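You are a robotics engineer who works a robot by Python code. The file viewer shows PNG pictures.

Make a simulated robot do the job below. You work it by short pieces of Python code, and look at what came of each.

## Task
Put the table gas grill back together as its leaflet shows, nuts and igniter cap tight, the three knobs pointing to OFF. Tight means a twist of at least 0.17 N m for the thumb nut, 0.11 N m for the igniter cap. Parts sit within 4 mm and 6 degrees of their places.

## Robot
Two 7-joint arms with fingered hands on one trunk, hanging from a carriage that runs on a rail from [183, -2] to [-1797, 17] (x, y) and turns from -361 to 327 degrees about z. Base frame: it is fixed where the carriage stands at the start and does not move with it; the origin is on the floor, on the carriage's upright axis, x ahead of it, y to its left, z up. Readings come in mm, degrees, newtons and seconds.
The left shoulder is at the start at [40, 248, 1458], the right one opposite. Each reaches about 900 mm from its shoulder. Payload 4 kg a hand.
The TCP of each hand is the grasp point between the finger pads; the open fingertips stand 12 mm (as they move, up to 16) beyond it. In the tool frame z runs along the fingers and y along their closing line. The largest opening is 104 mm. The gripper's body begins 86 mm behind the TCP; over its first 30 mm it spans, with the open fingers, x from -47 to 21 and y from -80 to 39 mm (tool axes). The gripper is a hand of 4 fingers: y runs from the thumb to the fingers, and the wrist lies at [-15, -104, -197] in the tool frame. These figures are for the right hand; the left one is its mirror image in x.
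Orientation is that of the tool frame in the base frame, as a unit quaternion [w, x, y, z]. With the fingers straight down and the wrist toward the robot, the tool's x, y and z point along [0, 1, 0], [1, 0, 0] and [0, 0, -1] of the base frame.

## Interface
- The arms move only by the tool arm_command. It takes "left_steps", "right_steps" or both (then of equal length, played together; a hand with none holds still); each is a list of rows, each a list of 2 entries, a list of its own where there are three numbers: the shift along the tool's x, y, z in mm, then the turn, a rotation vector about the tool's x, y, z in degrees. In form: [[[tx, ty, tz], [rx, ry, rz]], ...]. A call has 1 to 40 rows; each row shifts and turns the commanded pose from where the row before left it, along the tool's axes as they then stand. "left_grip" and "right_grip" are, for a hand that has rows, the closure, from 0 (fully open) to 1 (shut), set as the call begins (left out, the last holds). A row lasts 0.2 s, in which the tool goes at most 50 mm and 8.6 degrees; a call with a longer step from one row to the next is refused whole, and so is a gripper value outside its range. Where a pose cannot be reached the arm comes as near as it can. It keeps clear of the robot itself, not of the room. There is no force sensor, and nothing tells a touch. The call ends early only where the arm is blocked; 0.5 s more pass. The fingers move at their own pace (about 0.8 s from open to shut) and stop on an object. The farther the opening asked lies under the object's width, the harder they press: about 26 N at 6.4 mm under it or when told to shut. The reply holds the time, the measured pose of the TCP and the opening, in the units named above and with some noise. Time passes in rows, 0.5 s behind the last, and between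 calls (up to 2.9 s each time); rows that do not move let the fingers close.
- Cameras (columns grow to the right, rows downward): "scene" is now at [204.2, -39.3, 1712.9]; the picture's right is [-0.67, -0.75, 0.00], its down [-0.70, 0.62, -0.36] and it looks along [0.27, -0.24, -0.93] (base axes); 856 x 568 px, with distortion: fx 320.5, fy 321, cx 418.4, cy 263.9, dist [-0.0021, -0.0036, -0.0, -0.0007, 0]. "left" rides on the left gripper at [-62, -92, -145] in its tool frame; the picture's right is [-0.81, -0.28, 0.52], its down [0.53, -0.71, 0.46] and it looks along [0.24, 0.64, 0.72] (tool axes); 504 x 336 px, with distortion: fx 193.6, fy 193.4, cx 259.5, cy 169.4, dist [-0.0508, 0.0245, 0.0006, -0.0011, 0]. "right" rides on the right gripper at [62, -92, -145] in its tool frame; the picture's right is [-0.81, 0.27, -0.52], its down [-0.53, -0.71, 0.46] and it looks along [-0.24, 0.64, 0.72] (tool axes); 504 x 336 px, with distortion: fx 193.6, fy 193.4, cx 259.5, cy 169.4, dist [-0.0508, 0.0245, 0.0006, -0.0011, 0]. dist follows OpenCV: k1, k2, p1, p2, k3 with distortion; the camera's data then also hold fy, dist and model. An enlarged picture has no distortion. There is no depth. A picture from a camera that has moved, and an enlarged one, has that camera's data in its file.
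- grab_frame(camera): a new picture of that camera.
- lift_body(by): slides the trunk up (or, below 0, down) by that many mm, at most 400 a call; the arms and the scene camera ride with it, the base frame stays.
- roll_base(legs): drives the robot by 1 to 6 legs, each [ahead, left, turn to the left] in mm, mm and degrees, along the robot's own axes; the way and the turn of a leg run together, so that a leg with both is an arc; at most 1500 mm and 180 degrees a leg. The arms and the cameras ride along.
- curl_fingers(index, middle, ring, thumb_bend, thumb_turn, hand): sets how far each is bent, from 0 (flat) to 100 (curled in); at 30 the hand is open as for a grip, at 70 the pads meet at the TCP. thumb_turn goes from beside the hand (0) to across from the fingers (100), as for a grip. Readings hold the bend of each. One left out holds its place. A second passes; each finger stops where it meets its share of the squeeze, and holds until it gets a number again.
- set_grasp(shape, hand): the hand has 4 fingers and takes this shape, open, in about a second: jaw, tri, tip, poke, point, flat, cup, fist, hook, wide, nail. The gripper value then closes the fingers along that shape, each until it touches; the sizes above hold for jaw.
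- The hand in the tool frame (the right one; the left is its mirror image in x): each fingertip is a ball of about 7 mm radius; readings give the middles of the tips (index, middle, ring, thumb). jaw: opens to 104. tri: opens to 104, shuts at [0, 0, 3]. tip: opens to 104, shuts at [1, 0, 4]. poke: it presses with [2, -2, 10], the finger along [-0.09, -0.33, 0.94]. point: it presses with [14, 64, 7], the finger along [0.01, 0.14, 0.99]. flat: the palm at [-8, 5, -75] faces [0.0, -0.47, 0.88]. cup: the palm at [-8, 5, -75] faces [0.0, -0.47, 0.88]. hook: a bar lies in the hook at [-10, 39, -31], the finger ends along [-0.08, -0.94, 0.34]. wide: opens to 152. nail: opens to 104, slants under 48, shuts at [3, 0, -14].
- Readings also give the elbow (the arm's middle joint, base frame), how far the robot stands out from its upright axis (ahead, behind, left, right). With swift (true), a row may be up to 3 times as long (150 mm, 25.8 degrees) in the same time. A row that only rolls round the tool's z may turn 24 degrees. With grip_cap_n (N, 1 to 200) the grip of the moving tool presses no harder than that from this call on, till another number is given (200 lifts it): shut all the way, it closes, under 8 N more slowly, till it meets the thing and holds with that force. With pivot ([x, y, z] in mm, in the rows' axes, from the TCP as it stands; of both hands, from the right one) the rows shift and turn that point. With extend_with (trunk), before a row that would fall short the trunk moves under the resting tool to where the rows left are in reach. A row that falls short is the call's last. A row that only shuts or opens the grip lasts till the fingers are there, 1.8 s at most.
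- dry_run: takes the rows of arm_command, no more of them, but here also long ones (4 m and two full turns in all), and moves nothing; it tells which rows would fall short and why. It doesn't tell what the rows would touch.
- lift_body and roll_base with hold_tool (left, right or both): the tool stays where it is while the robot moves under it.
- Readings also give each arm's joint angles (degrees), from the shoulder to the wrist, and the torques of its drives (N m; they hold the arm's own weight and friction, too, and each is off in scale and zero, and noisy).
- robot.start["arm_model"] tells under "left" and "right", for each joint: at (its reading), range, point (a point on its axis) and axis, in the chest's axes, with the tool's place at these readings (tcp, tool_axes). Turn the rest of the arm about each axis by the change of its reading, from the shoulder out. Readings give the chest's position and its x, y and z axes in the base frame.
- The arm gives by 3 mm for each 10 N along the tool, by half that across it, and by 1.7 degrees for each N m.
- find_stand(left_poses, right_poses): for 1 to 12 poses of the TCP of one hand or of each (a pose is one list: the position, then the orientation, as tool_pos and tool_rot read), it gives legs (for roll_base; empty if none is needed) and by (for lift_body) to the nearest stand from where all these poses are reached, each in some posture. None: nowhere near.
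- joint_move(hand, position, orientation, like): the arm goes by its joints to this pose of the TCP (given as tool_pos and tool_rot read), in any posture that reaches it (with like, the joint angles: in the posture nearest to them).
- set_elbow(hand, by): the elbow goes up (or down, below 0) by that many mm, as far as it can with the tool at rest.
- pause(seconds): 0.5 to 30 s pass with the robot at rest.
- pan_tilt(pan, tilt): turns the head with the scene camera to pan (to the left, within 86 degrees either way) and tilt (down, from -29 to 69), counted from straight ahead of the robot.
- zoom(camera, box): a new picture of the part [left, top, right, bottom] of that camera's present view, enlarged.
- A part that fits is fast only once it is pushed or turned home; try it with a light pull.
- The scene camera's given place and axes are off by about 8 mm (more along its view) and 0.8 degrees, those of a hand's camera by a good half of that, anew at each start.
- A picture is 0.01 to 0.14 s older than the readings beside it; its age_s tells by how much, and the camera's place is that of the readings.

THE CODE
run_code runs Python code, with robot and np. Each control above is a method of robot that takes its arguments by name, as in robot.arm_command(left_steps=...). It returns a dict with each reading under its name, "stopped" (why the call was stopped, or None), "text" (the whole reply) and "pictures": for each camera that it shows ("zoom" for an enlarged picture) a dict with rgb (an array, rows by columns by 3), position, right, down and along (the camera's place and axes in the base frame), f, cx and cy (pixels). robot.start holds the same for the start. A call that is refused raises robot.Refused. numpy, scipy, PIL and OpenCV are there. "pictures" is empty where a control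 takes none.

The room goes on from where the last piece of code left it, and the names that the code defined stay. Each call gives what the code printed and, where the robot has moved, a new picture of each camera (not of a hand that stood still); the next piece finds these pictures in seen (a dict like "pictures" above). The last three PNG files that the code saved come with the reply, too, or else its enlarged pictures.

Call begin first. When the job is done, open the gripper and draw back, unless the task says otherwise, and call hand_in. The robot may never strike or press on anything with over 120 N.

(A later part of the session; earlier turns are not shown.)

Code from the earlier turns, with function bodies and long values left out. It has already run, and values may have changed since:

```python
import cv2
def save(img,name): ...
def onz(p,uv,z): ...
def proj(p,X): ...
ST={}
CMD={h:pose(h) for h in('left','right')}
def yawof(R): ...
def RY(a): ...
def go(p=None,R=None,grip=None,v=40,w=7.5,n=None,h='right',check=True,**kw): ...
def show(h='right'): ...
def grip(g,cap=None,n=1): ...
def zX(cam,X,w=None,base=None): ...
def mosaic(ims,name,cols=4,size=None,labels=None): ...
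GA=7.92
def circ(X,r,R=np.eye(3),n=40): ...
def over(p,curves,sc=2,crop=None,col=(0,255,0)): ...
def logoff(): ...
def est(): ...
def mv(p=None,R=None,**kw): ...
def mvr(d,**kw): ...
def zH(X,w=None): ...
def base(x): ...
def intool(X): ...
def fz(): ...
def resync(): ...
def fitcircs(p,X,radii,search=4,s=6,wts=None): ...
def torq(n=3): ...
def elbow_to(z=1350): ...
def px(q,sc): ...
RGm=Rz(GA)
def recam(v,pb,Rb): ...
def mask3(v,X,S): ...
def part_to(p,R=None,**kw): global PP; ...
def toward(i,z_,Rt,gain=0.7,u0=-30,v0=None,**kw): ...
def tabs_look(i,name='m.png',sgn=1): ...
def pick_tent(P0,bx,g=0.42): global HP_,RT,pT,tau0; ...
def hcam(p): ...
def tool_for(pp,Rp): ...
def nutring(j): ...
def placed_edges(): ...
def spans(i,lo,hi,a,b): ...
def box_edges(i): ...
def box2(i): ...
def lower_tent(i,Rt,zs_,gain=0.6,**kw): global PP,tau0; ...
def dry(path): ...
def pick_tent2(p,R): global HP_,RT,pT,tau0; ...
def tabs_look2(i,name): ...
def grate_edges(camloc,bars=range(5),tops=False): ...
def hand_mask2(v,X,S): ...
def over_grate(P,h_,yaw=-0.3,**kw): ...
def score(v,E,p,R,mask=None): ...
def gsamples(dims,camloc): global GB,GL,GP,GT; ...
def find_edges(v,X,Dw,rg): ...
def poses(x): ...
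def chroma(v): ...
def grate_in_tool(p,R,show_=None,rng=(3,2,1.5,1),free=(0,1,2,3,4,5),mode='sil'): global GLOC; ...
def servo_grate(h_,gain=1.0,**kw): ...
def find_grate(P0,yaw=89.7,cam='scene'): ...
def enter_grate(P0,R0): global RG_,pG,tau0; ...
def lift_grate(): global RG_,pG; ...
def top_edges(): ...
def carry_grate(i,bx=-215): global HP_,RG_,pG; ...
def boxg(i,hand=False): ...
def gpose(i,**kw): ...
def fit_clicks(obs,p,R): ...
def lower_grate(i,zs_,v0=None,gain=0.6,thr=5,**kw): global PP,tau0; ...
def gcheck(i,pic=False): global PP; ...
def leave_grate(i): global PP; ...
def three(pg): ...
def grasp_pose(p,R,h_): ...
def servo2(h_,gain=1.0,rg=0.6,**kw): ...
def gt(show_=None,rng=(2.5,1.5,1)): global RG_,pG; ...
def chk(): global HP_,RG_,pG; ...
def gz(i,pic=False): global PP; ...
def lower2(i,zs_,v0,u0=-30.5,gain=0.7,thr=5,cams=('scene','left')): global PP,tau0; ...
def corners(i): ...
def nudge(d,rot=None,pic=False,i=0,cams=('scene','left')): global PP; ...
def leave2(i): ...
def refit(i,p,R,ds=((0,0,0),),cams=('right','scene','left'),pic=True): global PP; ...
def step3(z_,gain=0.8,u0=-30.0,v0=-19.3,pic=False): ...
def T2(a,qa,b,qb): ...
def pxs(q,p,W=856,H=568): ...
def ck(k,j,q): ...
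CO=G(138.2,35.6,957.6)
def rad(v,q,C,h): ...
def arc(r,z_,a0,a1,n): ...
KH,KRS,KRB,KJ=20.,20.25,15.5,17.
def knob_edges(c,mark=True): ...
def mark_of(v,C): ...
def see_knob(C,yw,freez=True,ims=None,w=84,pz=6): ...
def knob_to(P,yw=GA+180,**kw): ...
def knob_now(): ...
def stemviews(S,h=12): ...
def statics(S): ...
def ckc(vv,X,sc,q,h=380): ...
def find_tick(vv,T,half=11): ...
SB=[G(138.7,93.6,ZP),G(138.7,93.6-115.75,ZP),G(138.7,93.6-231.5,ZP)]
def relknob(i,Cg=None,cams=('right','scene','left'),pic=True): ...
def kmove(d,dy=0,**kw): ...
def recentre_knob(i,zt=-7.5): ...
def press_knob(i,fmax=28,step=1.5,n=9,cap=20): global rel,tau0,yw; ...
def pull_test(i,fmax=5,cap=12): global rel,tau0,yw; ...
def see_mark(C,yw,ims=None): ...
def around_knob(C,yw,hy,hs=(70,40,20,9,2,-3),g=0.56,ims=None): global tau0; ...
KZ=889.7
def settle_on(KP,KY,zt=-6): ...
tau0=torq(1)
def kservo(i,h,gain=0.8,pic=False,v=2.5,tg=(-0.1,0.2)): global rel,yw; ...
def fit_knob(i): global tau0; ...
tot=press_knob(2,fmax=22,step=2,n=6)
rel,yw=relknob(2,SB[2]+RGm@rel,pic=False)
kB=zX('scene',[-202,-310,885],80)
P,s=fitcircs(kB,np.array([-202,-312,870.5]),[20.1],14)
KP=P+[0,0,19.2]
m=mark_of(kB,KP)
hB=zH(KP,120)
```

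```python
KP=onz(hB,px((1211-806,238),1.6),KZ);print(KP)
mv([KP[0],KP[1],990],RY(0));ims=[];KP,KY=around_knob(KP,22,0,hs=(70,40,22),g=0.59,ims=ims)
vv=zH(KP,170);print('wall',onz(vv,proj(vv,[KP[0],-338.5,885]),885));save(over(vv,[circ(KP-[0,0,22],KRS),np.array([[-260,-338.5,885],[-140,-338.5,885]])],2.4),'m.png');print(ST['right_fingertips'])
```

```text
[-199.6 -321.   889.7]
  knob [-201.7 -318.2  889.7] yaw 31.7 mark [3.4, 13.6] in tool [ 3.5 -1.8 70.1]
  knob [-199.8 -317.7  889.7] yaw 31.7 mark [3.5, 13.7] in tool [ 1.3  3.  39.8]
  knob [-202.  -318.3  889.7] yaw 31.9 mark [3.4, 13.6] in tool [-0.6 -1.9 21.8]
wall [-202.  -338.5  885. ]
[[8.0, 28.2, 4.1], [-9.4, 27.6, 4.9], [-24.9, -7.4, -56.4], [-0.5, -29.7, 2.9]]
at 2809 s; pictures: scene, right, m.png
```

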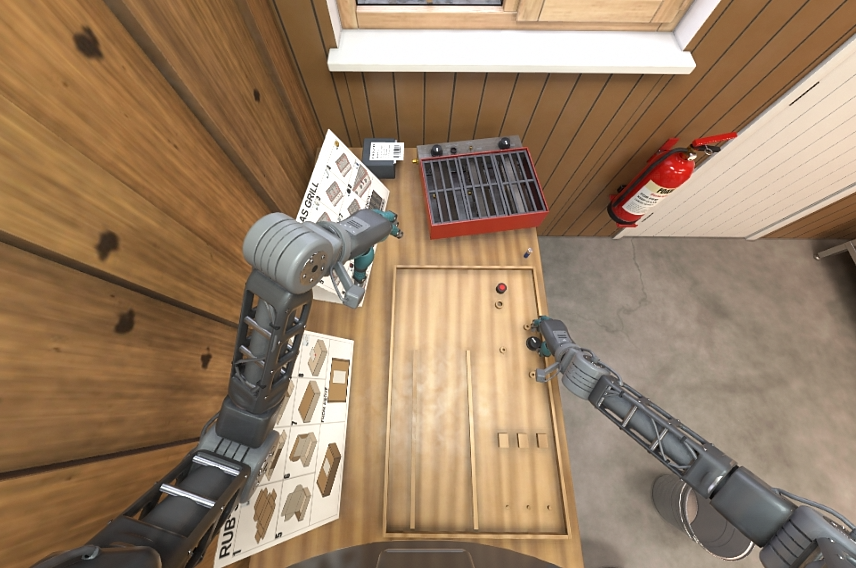

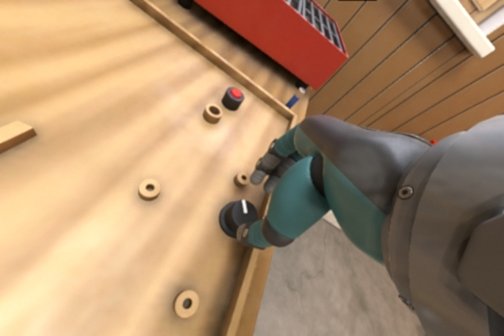

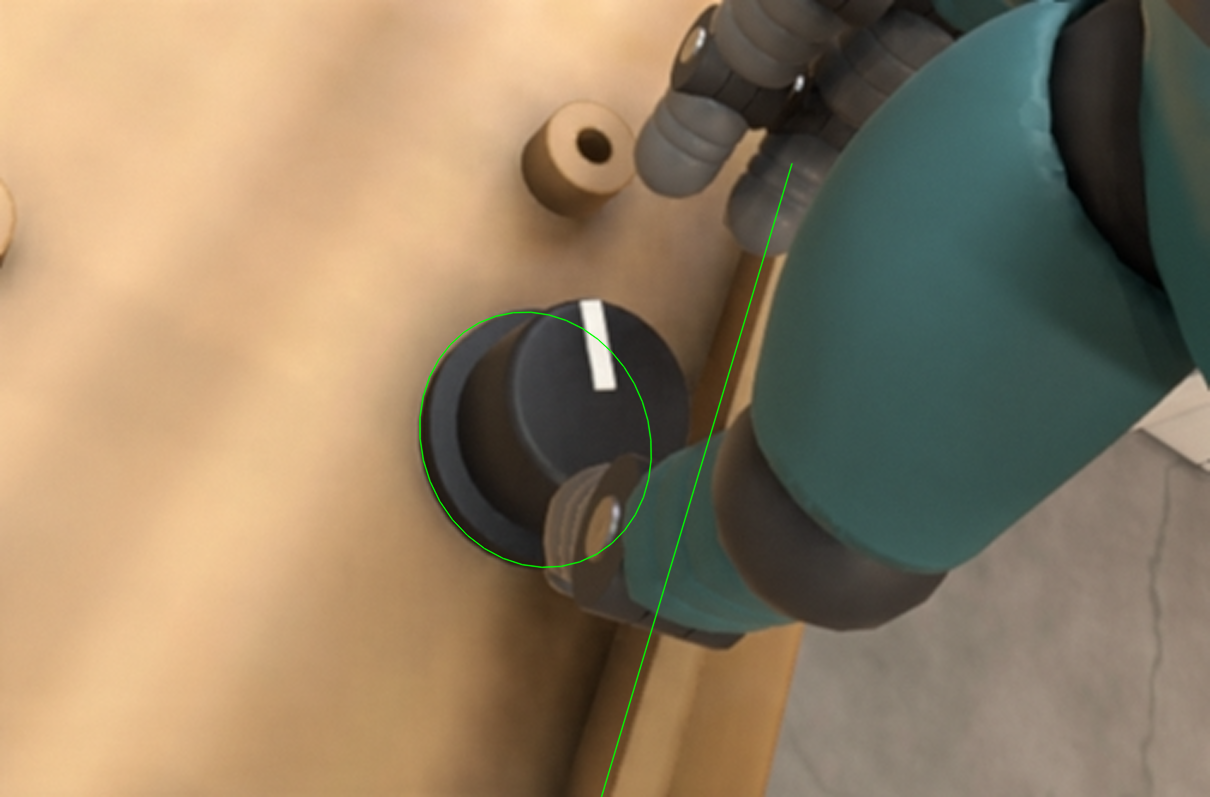

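```python
print('ring',onz(vv,px((594,147),2.4),880),onz(vv,px((566,176),2.4),867.3))
KG=np.array([0.4,2.5,-7]);KP,KY=around_knob(KP,KY,0,hs=(12,6,1,-3.5),g=0.61);KG=np.array([0.4,0,-7.])
print(fz());grip(1.0,cap=8,n=4);print(ST['right_opening'],ST['right_fingertips']);ims=[];KP,KY=see_mark(KP,KY,ims);KT=intool(KP);KYT=KY-yawof(est()[1]);assert 21<ST['right_opening']<28
mvr([0,2,12],v=5);mvr([0,0,25],v=10);see_mark(*knob_now(),ims);assert ST['right_opening']>21
P0=np.array([-170,-170,KZ]);knob_to(P0+[0,0,37],91,v=25);knob_to(P0+[0,0,12],91,v=10);logoff();KP,KY=see_mark(*knob_now());tau0=torq(1)
for h in(5,1.5,0,-1,-2):
    knob_to(P0+[0,0,h],91,v=4);print(h,fz())
    if fz()[2]>3.5 and h<3: break
grip(0.56,n=3);KP,KY=see_mark(np.r_[knob_now()[0][:2],KZ],KY);mvr([0,0,25],v=8);KP,KY=see_mark(KP,KY,ims);mosaic(ims,'m.png')
```

```text
ring [-157.5 -304.3  880. ] [-156.6 -305.1  867.3]
  knob [-201.2 -318.4  889.7] yaw 32.0 mark [3.3, 13.6] in tool [ 0.   3.6 12.1]
  knob [-201.1 -317.4  889.7] yaw 32.0 mark [3.3, 13.6] in tool [1.2 2.4 5.8]
  knob [-202.  -316.1  889.7] yaw 31.9 mark [3.4, 13.5] in tool [1.7 1.2 0.9]
  knob [-201.6 -316.4  889.7] yaw 32.3 mark [3.1, 13.4] in tool [ 0.3  3.  -3.6]
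[-0.6 -0.6  1.6]
25.2 [[8.3, 19.6, 3.7], [-9.3, 20.1, 3.7], [-25.2, -7.5, -61.6], [0.0, -20.8, 2.7]]
  knob [-201.8 -316.6  889.7] yaw 32.5 mark [3.3, 13.4] in tool [ 0.1  2.9 -3.6]
  knob [-201.5 -314.8  926.6] yaw 32.5 mark [3.1, 13.3] in tool [ 0.2  2.8 -3.6]
  knob [-171.1 -169.6  901.4] yaw 91.0 mark [3.4, 13.3] in tool [ 0.6  2.9 -3.6]
5 [ 0.3 -0.2  1.3]
1.5 [-1.4 -1.7  3.9]
  knob [-170.9 -170.3  889.7] yaw 89.8 mark [3.4, 13.5] in tool [ 0.8  2.1 -2.4]
  knob [-168.3 -169.8  889.7] yaw 89.7 mark [3.5, 13.6] in tool [-1.2  3.6 22.7]
at 2823 s; pictures: scene, right, m.png
```

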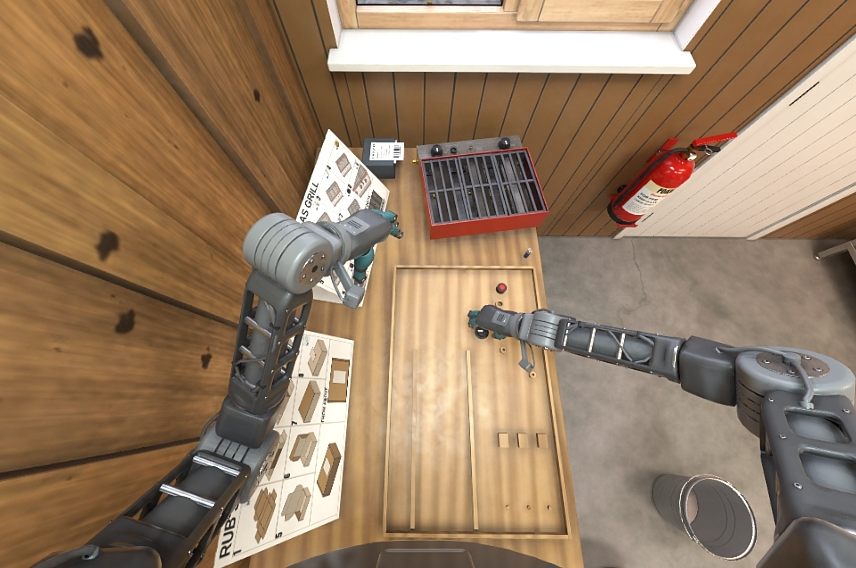

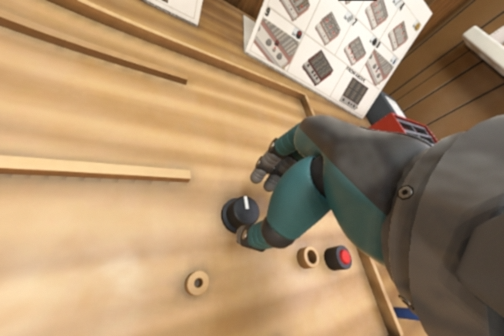

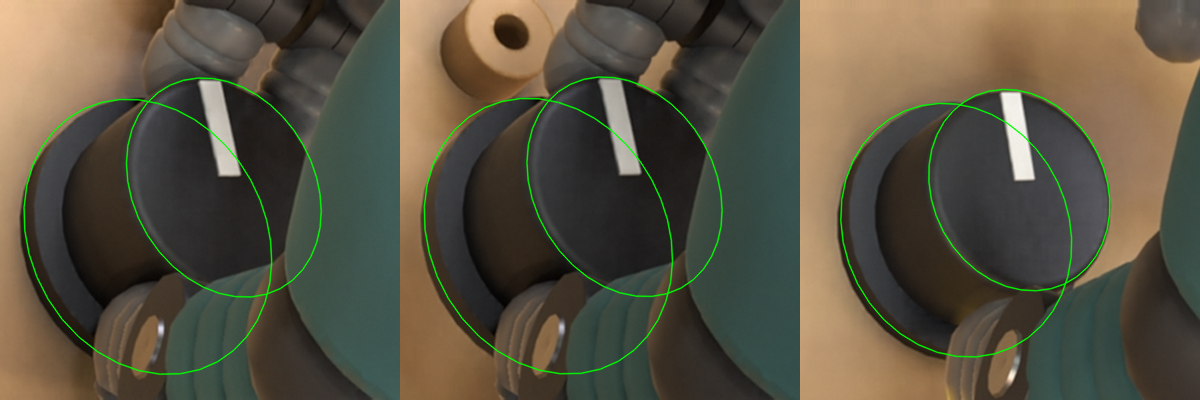

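```python
mvr([0,0,15],v=10);mv(R=RY(-23),w=7);ims=[];KP,KY=around_knob(KP,KY,-23,hs=(35,20,9,2,-3),ims=ims);KP,KY=settle_on(KP,KY,-6.3)
grip(1.0,cap=8,n=4);print(ST['right_opening'],ST['right_fingertips']);KP,KY=see_mark(KP,KY,ims);KT=intool(KP);KYT=KY-yawof(est()[1])
mvr([0,0,12],v=6);see_mark(*knob_now(),ims);assert 28>ST['right_opening']>21
mv([-170,-190,1045],RY(30),v=30);mv([-170,-200,1045],RY(GA+180-KYT),v=30);base(-85);logoff();print(ST['right_opening']);see_mark(*knob_now(),ims)
print(dry([(SB[1]+[0,0,85],RY(GA+180-KYT)),(SB[1]+[0,0,5],RY(GA+180-KYT))]))
knob_to(SB[1]+[0,0,85],v=25);knob_to(SB[1]+[0,0,48],v=10);logoff();show();rel,yw=relknob(1)
```

```text
knob [-169.2 -172.6  889.7] yaw 89.5 mark [3.3, 13.7] in tool [-2.6  0.2 34.8]
  knob [-169.6 -172.2  889.7] yaw 89.6 mark [3.2, 13.6] in tool [ 0.3 -0.9 20.4]
  knob [-170.  -172.6  889.7] yaw 89.7 mark [3.3, 13.8] in tool [ 0.1 -0.5  9. ]
  knob [-169.4 -172.5  889.7] yaw 89.8 mark [3.2, 13.8] in tool [0.8 0.6 1.8]
  knob [-170.3 -172.6  889.7] yaw 89.6 mark [3.2, 13.8] in tool [-0.1 -1.  -2.7]
  knob [-169.9 -171.8  889.7] yaw 89.7 mark [3.2, 13.8] in tool [ 1.3 -0.  -6.3]
25.8 [[8.5, 18.5, 4.2], [-7.9, 19.9, 3.7], [-25.6, -7.1, -62.2], [-1.0, -21.8, 3.0]]
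  knob [-168.1 -173.4  889.7] yaw 92.5 mark [3.1, 13.6] in tool [ 0.6  2.3 -6.3]
  knob [-168.4 -172.8  901.7] yaw 91.7 mark [3.1, 13.8] in tool [ 0.9  1.7 -6.3]
base [ -86.4    1.5 1560. ] hd -0.14 [525.0, 94.0, 348.0, 594.0]
24.7
  knob [ 301.7 -205.9 1051.5] yaw -173.2 mark [3.3, 14.1] in tool [ 0.9  1.8 -6.3]
every row is in reach
right fingertips at the last pose, as now bent (base frame): [[428.0, -142.0, 949.0], [445.0, -147.0, 949.0], [453.0, -174.0, 1019.0], [424.0, -183.0, 950.0]]
t 2844.2 pos [ 430.4 -163.4  991.5] yaw 72.2 err [-1.   1.9  0.3] [0.0, 0.0, -0.1] open 24.3 q [42.9, 37.4, -76.2, 69.6, 95.8, -37.7, -61.3] elb [146.5, -421.7, 1363.0]
  rel [0.11, -0.47, 49.35] res [0.59, 0.42, 0.26] yaw err [-1.0, -1.8, -2.0] hand shift [[0.7, -0.6]]
at 2844 s; pictures: scene, right, left, m.png
```

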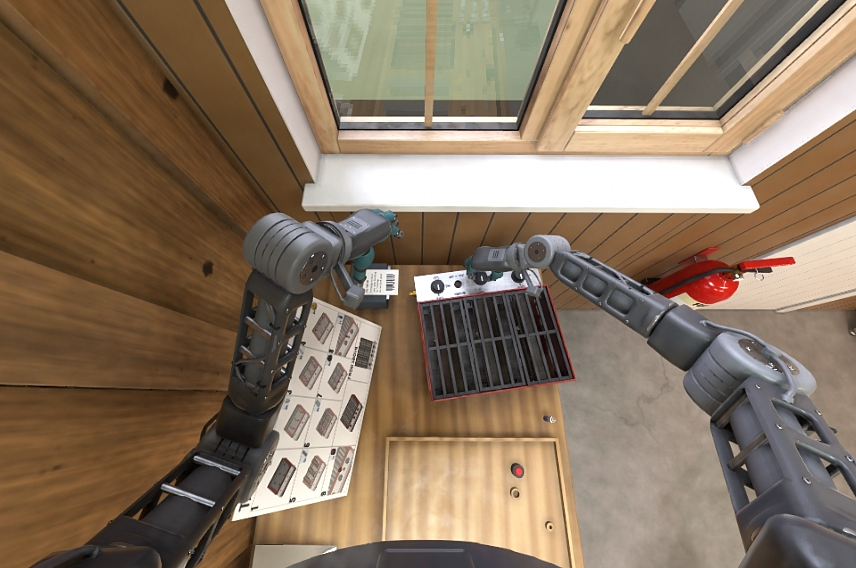

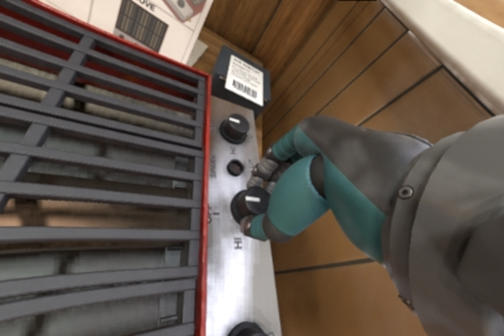

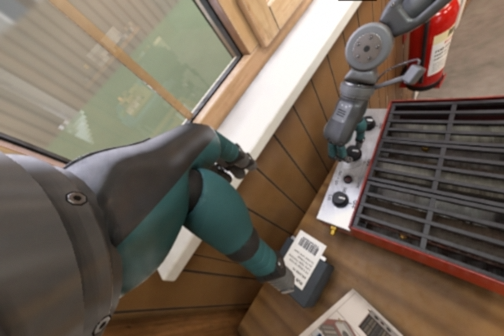

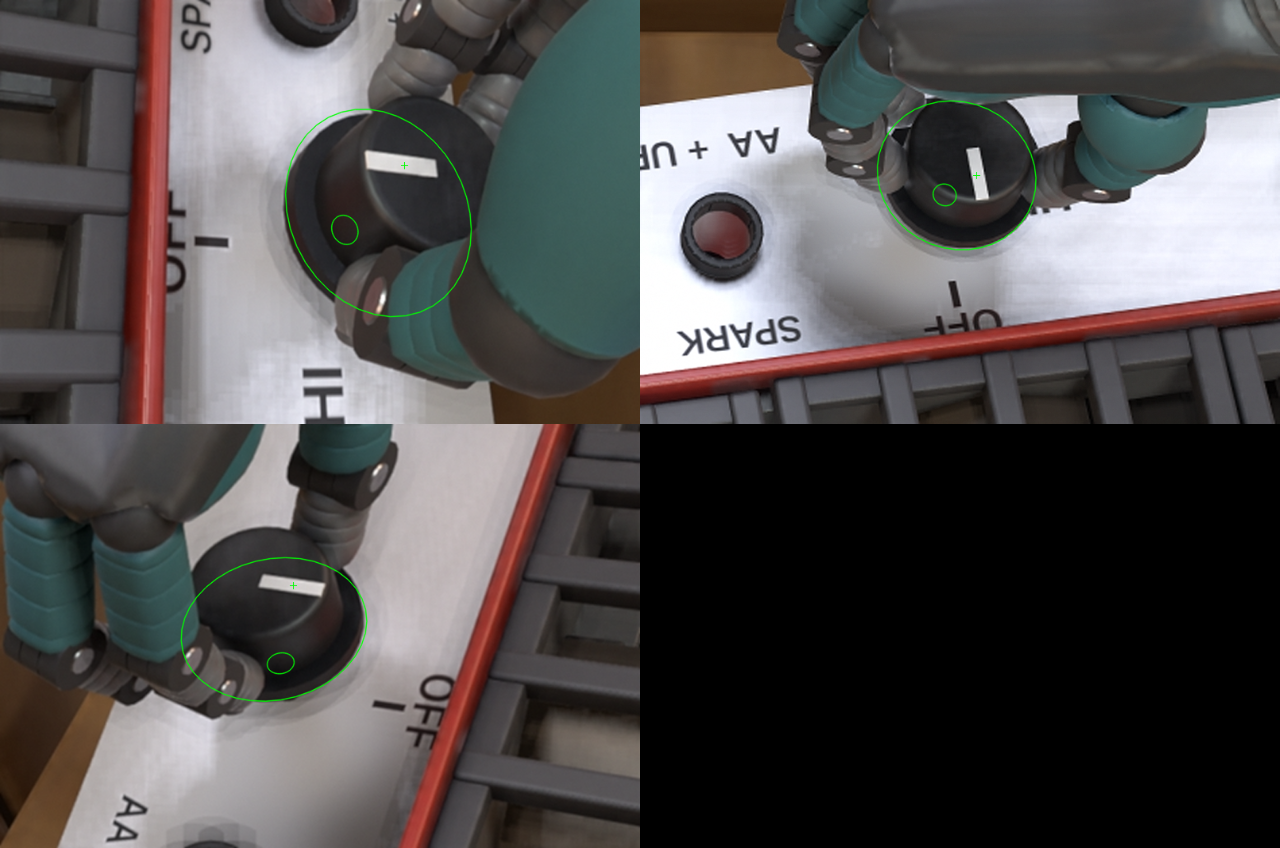

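```python
fit_knob(1);assert rel[2]<25.5 and np.abs(rel[:2]).max()<2
tot=press_knob(1,fmax=20,step=2,n=6)
go(CMD['right'][0]+[0,0,tot-1],v=4);grip(0.58,n=3);resync();logoff();print(intool(SB[1]+RGm@rel));rel,yw=relknob(1,SB[1]+RGm@rel,pic=False);pull_test(1)
```

```text
h 40 force [-0.3 -0.8  0.8] 24.3  rel [0.32, -0.95, 40.1] res [0.51, 0.37, 0.22] yaw err [0.0, -0.9, -0.8] hand shift [[1.5, -1.7]]
h 37.5 force [-0.5 -0.1  0.8] 24.3  rel [0.47, 0.04, 37.44] res [0.46, 0.36, 0.18] yaw err [0.2, -0.7, -0.8] hand shift [[1.9, -1.7]]
h 35 force [ 1.4  1.2 -0.4] 24.6  rel [1.25, -0.26, 36.18] res [0.42, 0.35, 0.12] yaw err [-0.7, -0.1, 0.4] hand shift [[2.4, -1.5]]
h 32.5 force [-0.6  1.3  8. ] 25.1  rel [2.19, -0.72, 36.03] res [0.72, 0.43, 0.31] yaw err [-1.5, 0.1, 1.5] hand shift [[4.0, -0.3]]
Traceback (most recent call last):
  File "code286", line 1, in <module>
    fit_knob(1);assert rel[2]<25.5 and np.abs(rel[:2]).max()<2
                       ^^^^^^^^^^^^^^^^^^^^^^^^^^^^^^^^^^^^^^^
AssertionError
at 2847 s; pictures: scene, right, m.png
```

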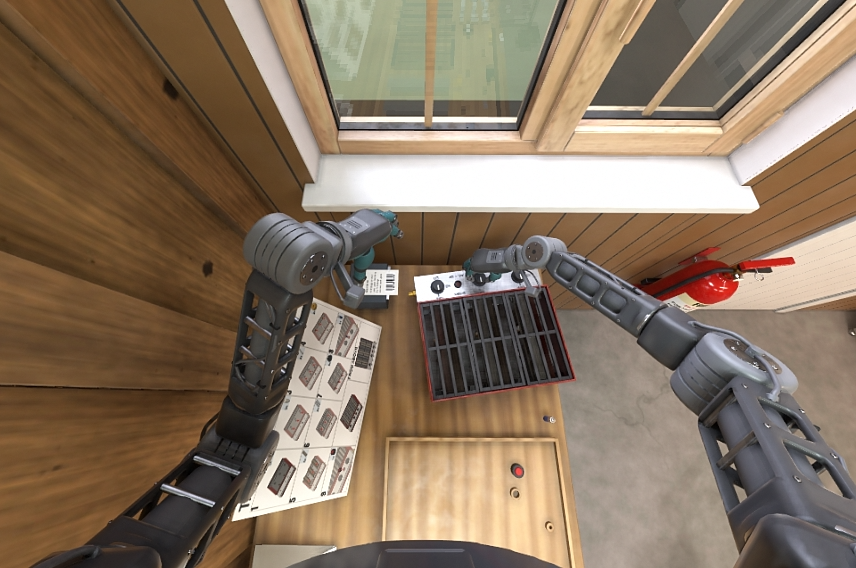

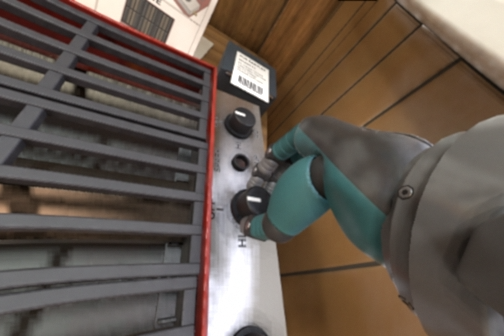

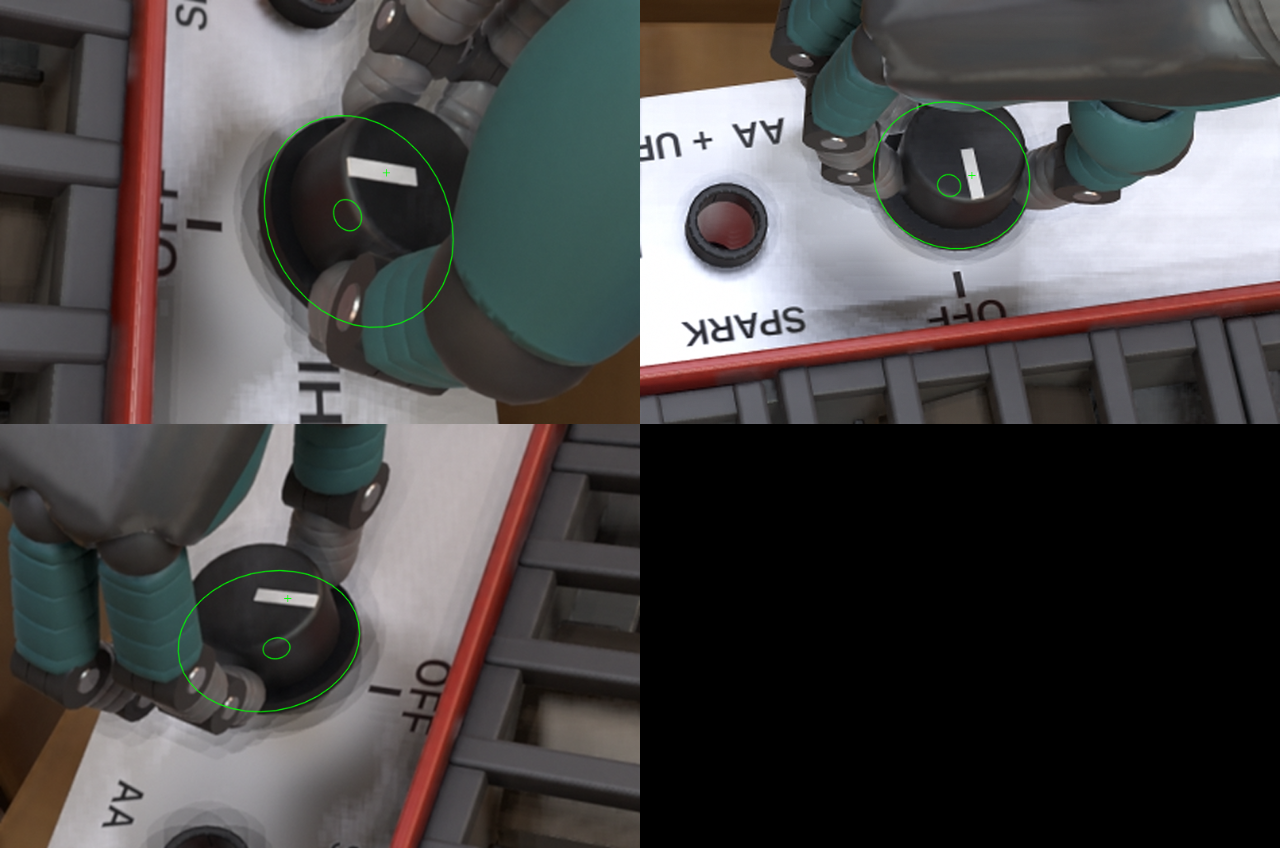

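```python
kmove([0,0,5.5],v=3);rel,yw=relknob(1,SB[1]+RGm@(rel+[0,0,2]),pic=False)
for k in range(2): tau0=torq(1);kservo(1,37.6,0.8,tg=(-0.4,0.0),pic=True)
tau0=torq(1)
for h in(36,34.5,32.5,30,27.5,25.5,24):
    f=kservo(1,h,0.5 if h>34 else 0.2,pic=True,tg=(-0.4,0.0))
    if f[2]>5 or rel[2]>h+1.5: break
```

```text
rel [-0.38, -0.87, 36.79] res [0.28, 0.27, 0.14] yaw err [0.5, 0.3, 0.8] hand shift [[0.1, -2.4]]
h 37.6 force [-0.4  0.1  0. ] 23.1  rel [-0.02, -0.13, 37.58] res [0.26, 0.28, 0.13] yaw err [-0.4, -1.2, -1.2] hand shift [[0.6, -2.2]]
h 37.6 force [ 0.6  0.1 -1.2] 23.1  rel [-0.21, -0.28, 37.35] res [0.32, 0.3, 0.17] yaw err [0.4, -1.0, -0.9] hand shift [[0.7, -2.3]]
h 36 force [-0.5 -0.6  1.4] 23.1  rel [-0.04, 0.02, 36.35] res [0.36, 0.28, 0.17] yaw err [0.6, -0.6, -0.7] hand shift [[1.2, -1.7]]
h 34.5 force [-0.7  0.2  2.5] 19.6  rel [-0.17, 1.3, 34.04] res [0.44, 0.32, 0.18] yaw err [0.5, 0.8, 1.5] hand shift [[1.2, -1.2]]
h 32.5 force [0.  1.4 2.4] 19.3  rel [-0.31, 1.13, 32.72] res [0.43, 0.34, 0.13] yaw err [0.7, 1.1, 1.5] hand shift [[1.4, -0.8]]
h 30 force [-0.1  1.3  2.2] 20.0  rel [-0.27, 1.33, 29.62] res [0.32, 0.28, 0.15] yaw err [1.0, 1.0, 1.3] hand shift [[1.1, -1.2]]
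h 27.5 force [0.2 1.8 3.1] 19.2  rel [-0.36, 1.11, 28.49] res [0.36, 0.27, 0.15] yaw err [0.4, 0.2, 0.6] hand shift [[1.7, -0.8]]
h 25.5 force [0.2 2.1 3.2] 21.3  rel [0.22, 1.03, 25.44] res [0.32, 0.25, 0.14] yaw err [0.6, 1.2, 2.1] hand shift [[1.6, -1.1]]
h 24 force [0.4 2.9 2.5] 21.4  rel [0.29, 1.21, 24.31] res [0.25, 0.18, 0.15] yaw err [-0.2, 1.0, 2.0] hand shift [[1.6, -0.6]]
at 2853 s; pictures: scene, right, m.png
```

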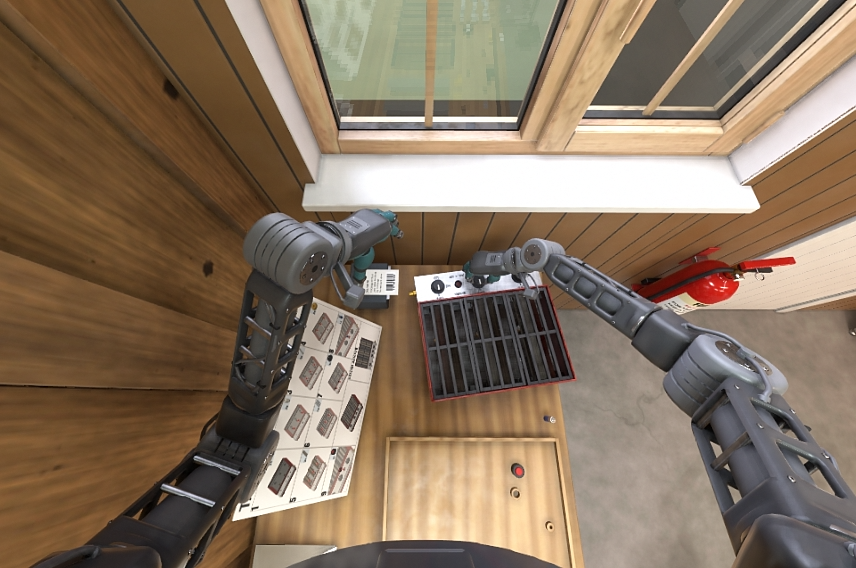

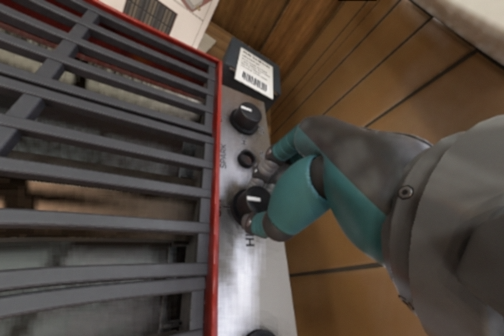

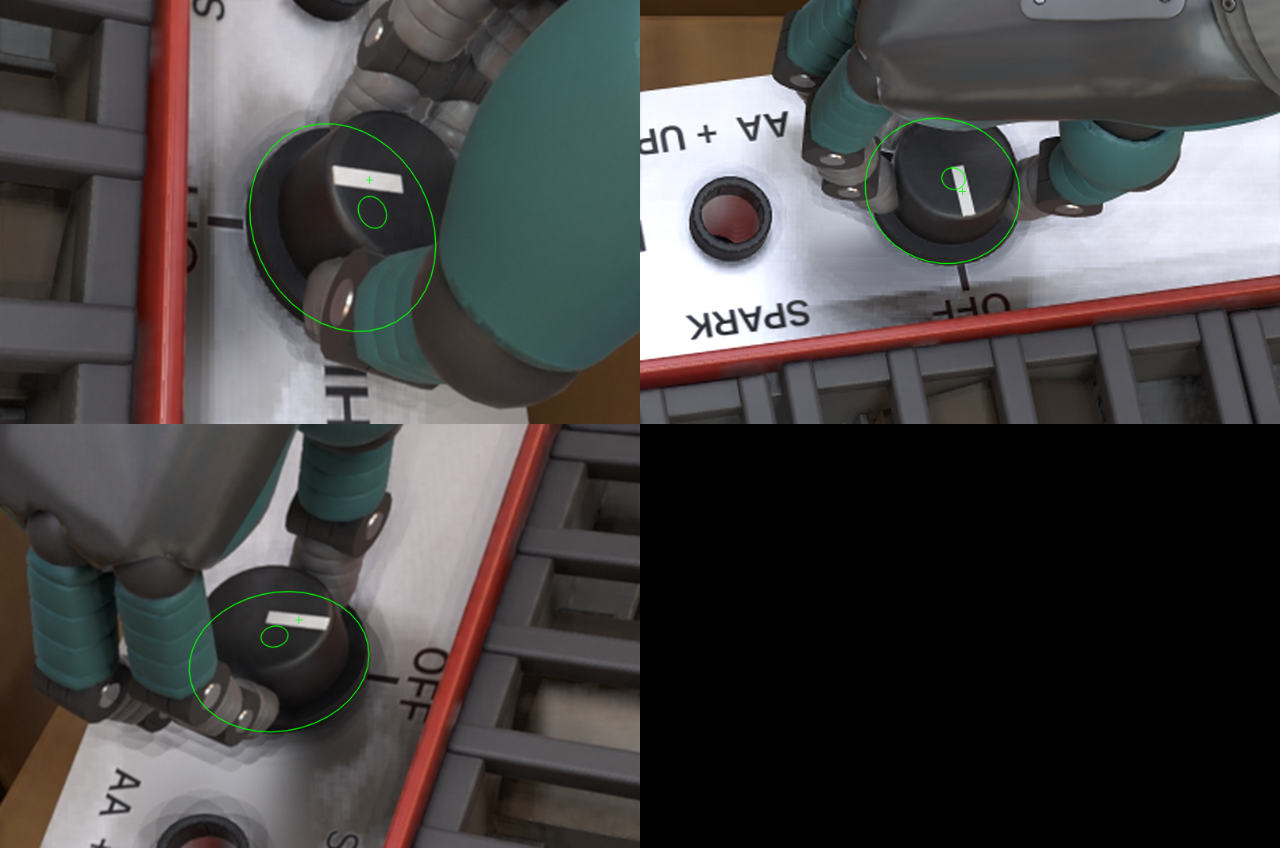

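```python
tot=press_knob(1,fmax=20,step=2,n=6)
go(CMD['right'][0]+[0,0,tot-0.5],v=4);grip(0.58,n=3);resync();logoff();print(intool(SB[1]+RGm@rel));rel,yw=relknob(1,SB[1]+RGm@rel,pic=False);pull_test(1)
```

```text
18.4 [ 0.5 -0.3  0.5]
  rel [0.32, 1.22, 24.37] res [0.31, 0.22, 0.18] yaw err [0.7, 1.7, 2.5] hand shift [[2.3, -0.8]]
down 2 force [-1.8 -0.8  6.5] open 18.5 ez 1.5  rel [0.25, 1.18, 24.15] res [0.48, 0.32, 0.18] yaw err [0.9, 1.7, 2.6] hand shift [[2.2, -0.3]]
down 4 force [-3.8  0.2 12.8] open 18.5 ez 4.2  rel [0.28, 1.16, 24.02] res [0.61, 0.37, 0.25] yaw err [0.8, 1.8, 2.6] hand shift [[2.3, 0.0]]
down 6 force [-5.5 -0.5 16. ] open 18.6 ez 6.2  rel [0.27, 1.11, 23.93] res [0.59, 0.32, 0.29] yaw err [0.7, 1.8, 2.6] hand shift [[2.6, 0.3]]
down 8 force [-7.  -0.7 21.8] open 18.6 ez 7.6  rel [0.31, 1.1, 23.86] res [0.67, 0.38, 0.29] yaw err [0.9, 1.8, 2.6] hand shift [[3.4, 0.3]]
[-1.6  3.2 -8.4]
  rel [-0.21, 0.14, 24.22] res [0.26, 0.21, 0.11] yaw err [2.1, 1.8, 2.1] hand shift [[2.2, -1.5]]
24.9 [[8.6, 18.3, 4.7], [-9.3, 19.7, 4.8], [-25.0, -5.9, -61.3], [-0.8, -22.2, 3.0]] [2.1 2.7 2.9]
  rel [-0.33, 0.19, 24.27] res [0.35, 0.28, 0.09] yaw err [2.1, 1.8, 2.0] hand shift [[3.3, 0.2]]
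up 0.8 force [ 2.7  3.4 -0.6] open 24.0  rel [-0.32, 0.2, 24.33] res [0.29, 0.25, 0.09] yaw err [2.0, 1.7, 2.0] hand shift [[2.2, -0.6]]
up 1.6 force [1.7 2.3 1.8] open 24.0  rel [-0.36, 0.19, 24.35] res [0.29, 0.25, 0.12] yaw err [1.8, 1.8, 2.0] hand shift [[1.6, -1.3]]
up 2.4 force [ 2.9  3.1 -1.3] open 24.0  rel [-0.29, 0.21, 24.4] res [0.2, 0.21, 0.08] yaw err [2.0, 1.8, 2.0] hand shift [[1.3, -1.8]]
up 3.2 force [ 2.9  3.8 -4. ] open 23.8  rel [-0.27, 0.17, 24.4] res [0.12, 0.18, 0.1] yaw err [1.9, 1.7, 2.0] hand shift [[1.0, -2.3]]
up 4.0 force [ 2.4  2.5 -2.9] open 23.8  rel [-0.26, 0.18, 24.34] res [0.17, 0.19, 0.07] yaw err [2.0, 1.7, 2.1] hand shift [[0.6, -2.8]]
up 4.8 force [ 4.9  2.2 -7.2] open 23.3  rel [-0.27, 0.14, 24.33] res [0.09, 0.16, 0.08] yaw err [2.1, 1.7, 2.0] hand shift [[0.8, -2.6]]
  rel [-0.2, 0.0, 23.86] res [0.37, 0.24, 0.14] yaw err [1.9, 1.8, 1.9] hand shift [[2.1, -1.6]]
at 2867 s; pictures: scene, right, m.png
```

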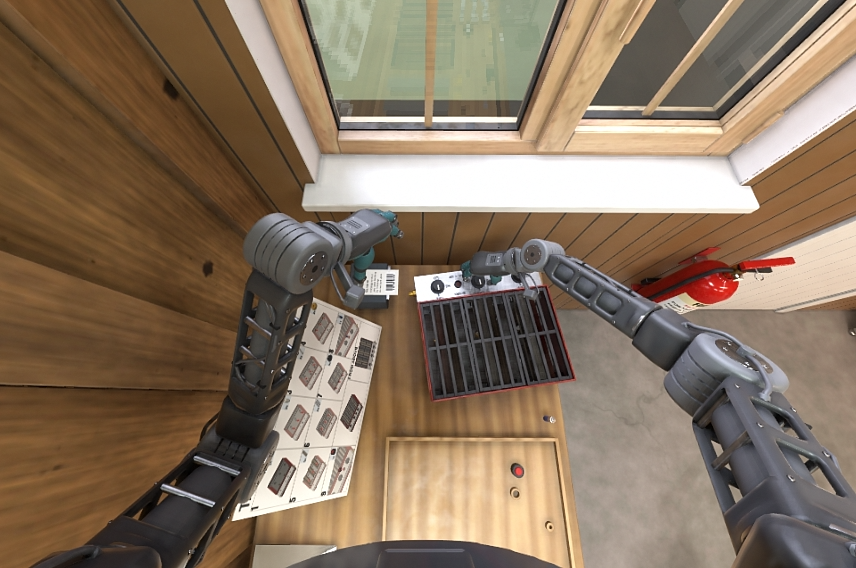

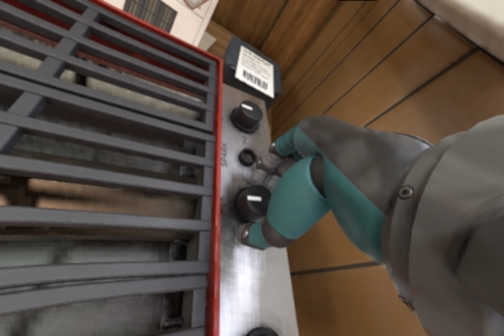

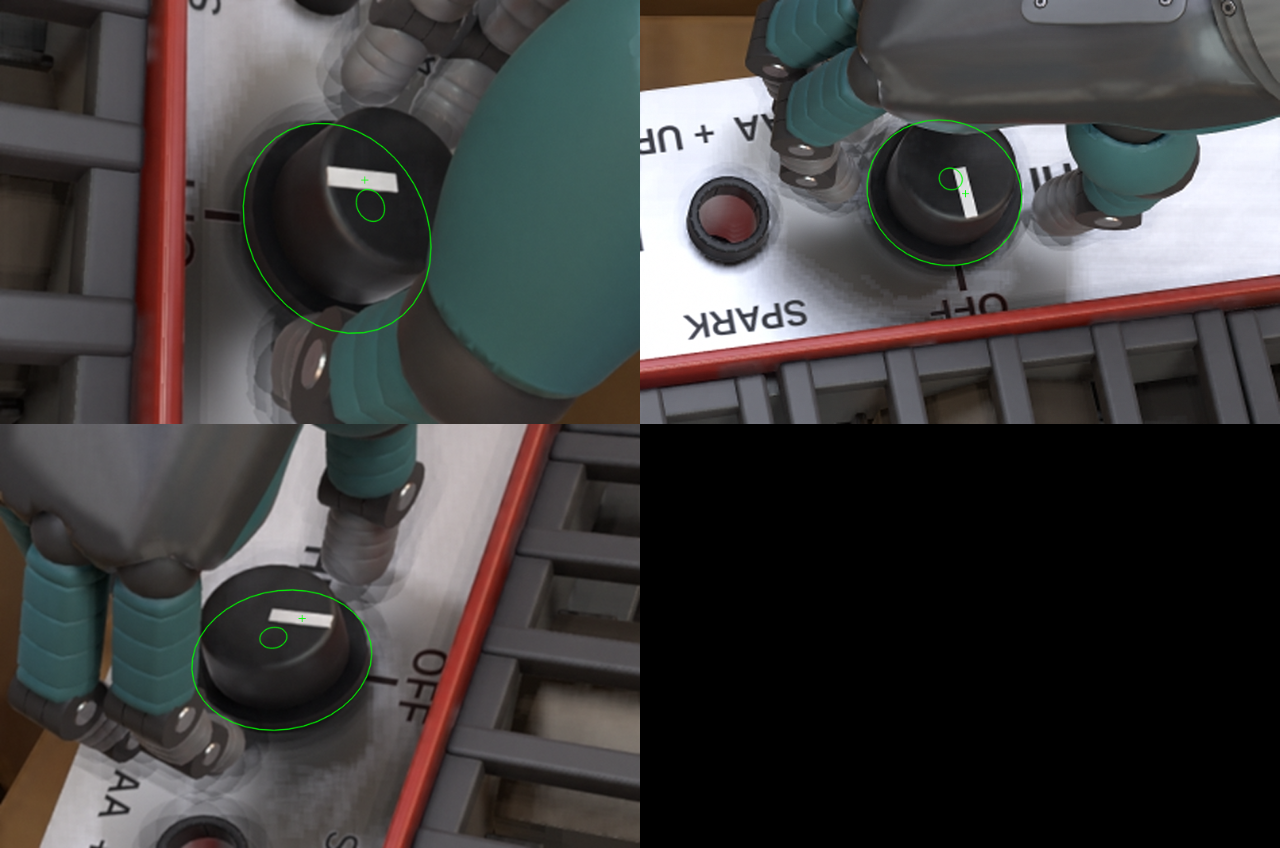

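```python
mvr([0,0,30],v=8);resync();mv(np.r_[CMD['right'][0][:2],1050],v=20);mv([330,-330,1050],RY(60),w=6);logoff()
ims=[cv2.resize(robot.zoom(camera='scene',box=b)['pictures']['zoom']['rgb'],(806,534)) for b in([322,312,392,358],[305,445,375,491])]
c0=[zX('scene',CO,36),zX('left',CO,50)];ims+=[cv2.resize(x['rgb'],(806,534)) for x in c0];mosaic(ims,'m.png',2)
for i in range(3):
    try: relknob(i,SB[i]+[0,0,24],cams=('scene','left'),pic=False)
    except Exception as e: print(i,e)
```

```text
no tick in scene
  no tick in left
0 Singular matrix
  no tick in scene
  rel [-230.91, 460.66, 824.52] res [0.0] yaw err [1.8] hand shift []
  no tick in scene
  rel [-55.57, 160.21, 216.55] res [0.0] yaw err [-0.4] hand shift []
at 2870 s; pictures: scene, right, m.png
```

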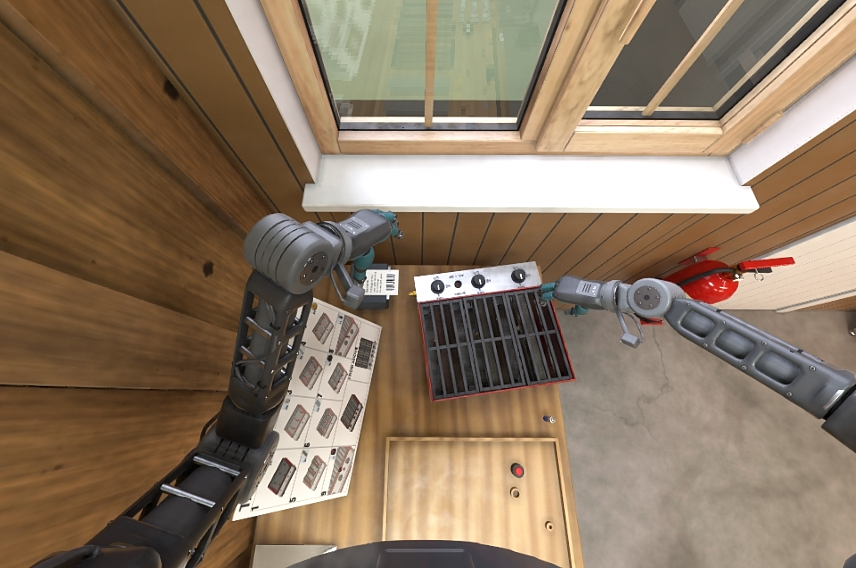

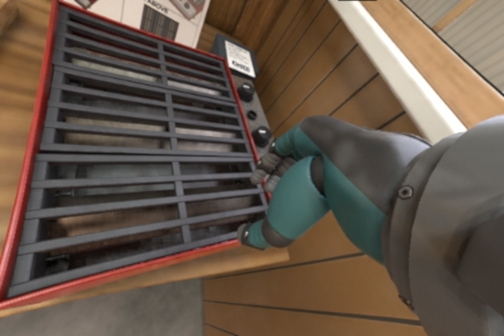

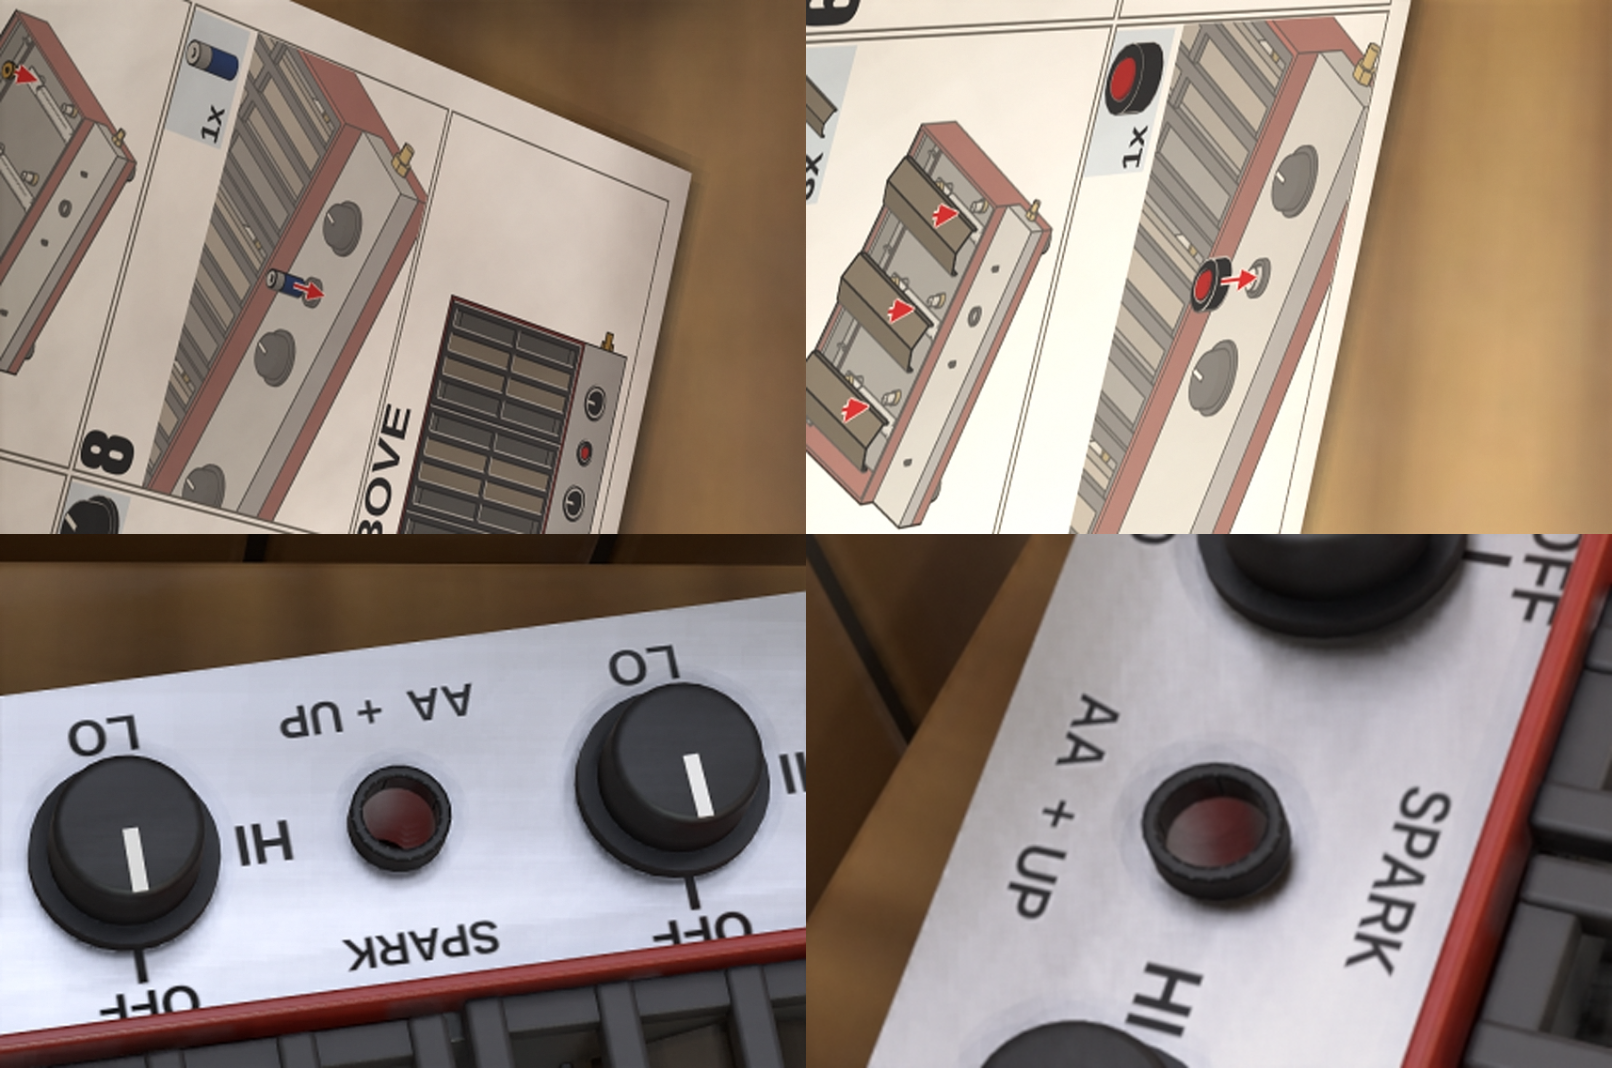

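```python
mv([290,-330,1050],RY(40));base(-330);grip(0.66,n=2);print(ST['right_opening'],ST['right_fingertips'])
BP=np.array([68,-335,915.]);mv([66,-335,1000],RY(40),v=20);logoff();logoff();b1=zH(BP-[0,0,20],84)
mv([66,-335,1000],RY(-20),w=6);logoff();logoff();b2=zH(BP-[0,0,20],84);b3=zX('left',BP-[0,0,20],50);b4=zX('scene',BP-[0,0,20],45)
mosaic([cv2.resize(over(x,[BP],1.6),(806,531)) for x in(b1,b2,b3,b4)],'m.png',2)
```

```text
base [-327.3    2.9 1560.3] hd -0.60 [526.0, 94.0, 349.0, 630.0]
33.3 [[8.4, 24.7, 4.0], [-8.9, 25.0, 4.1], [-25.2, -7.4, -55.2], [0.6, -26.4, 3.1]]
at 2879 s; pictures: scene, right, left, m.png
```

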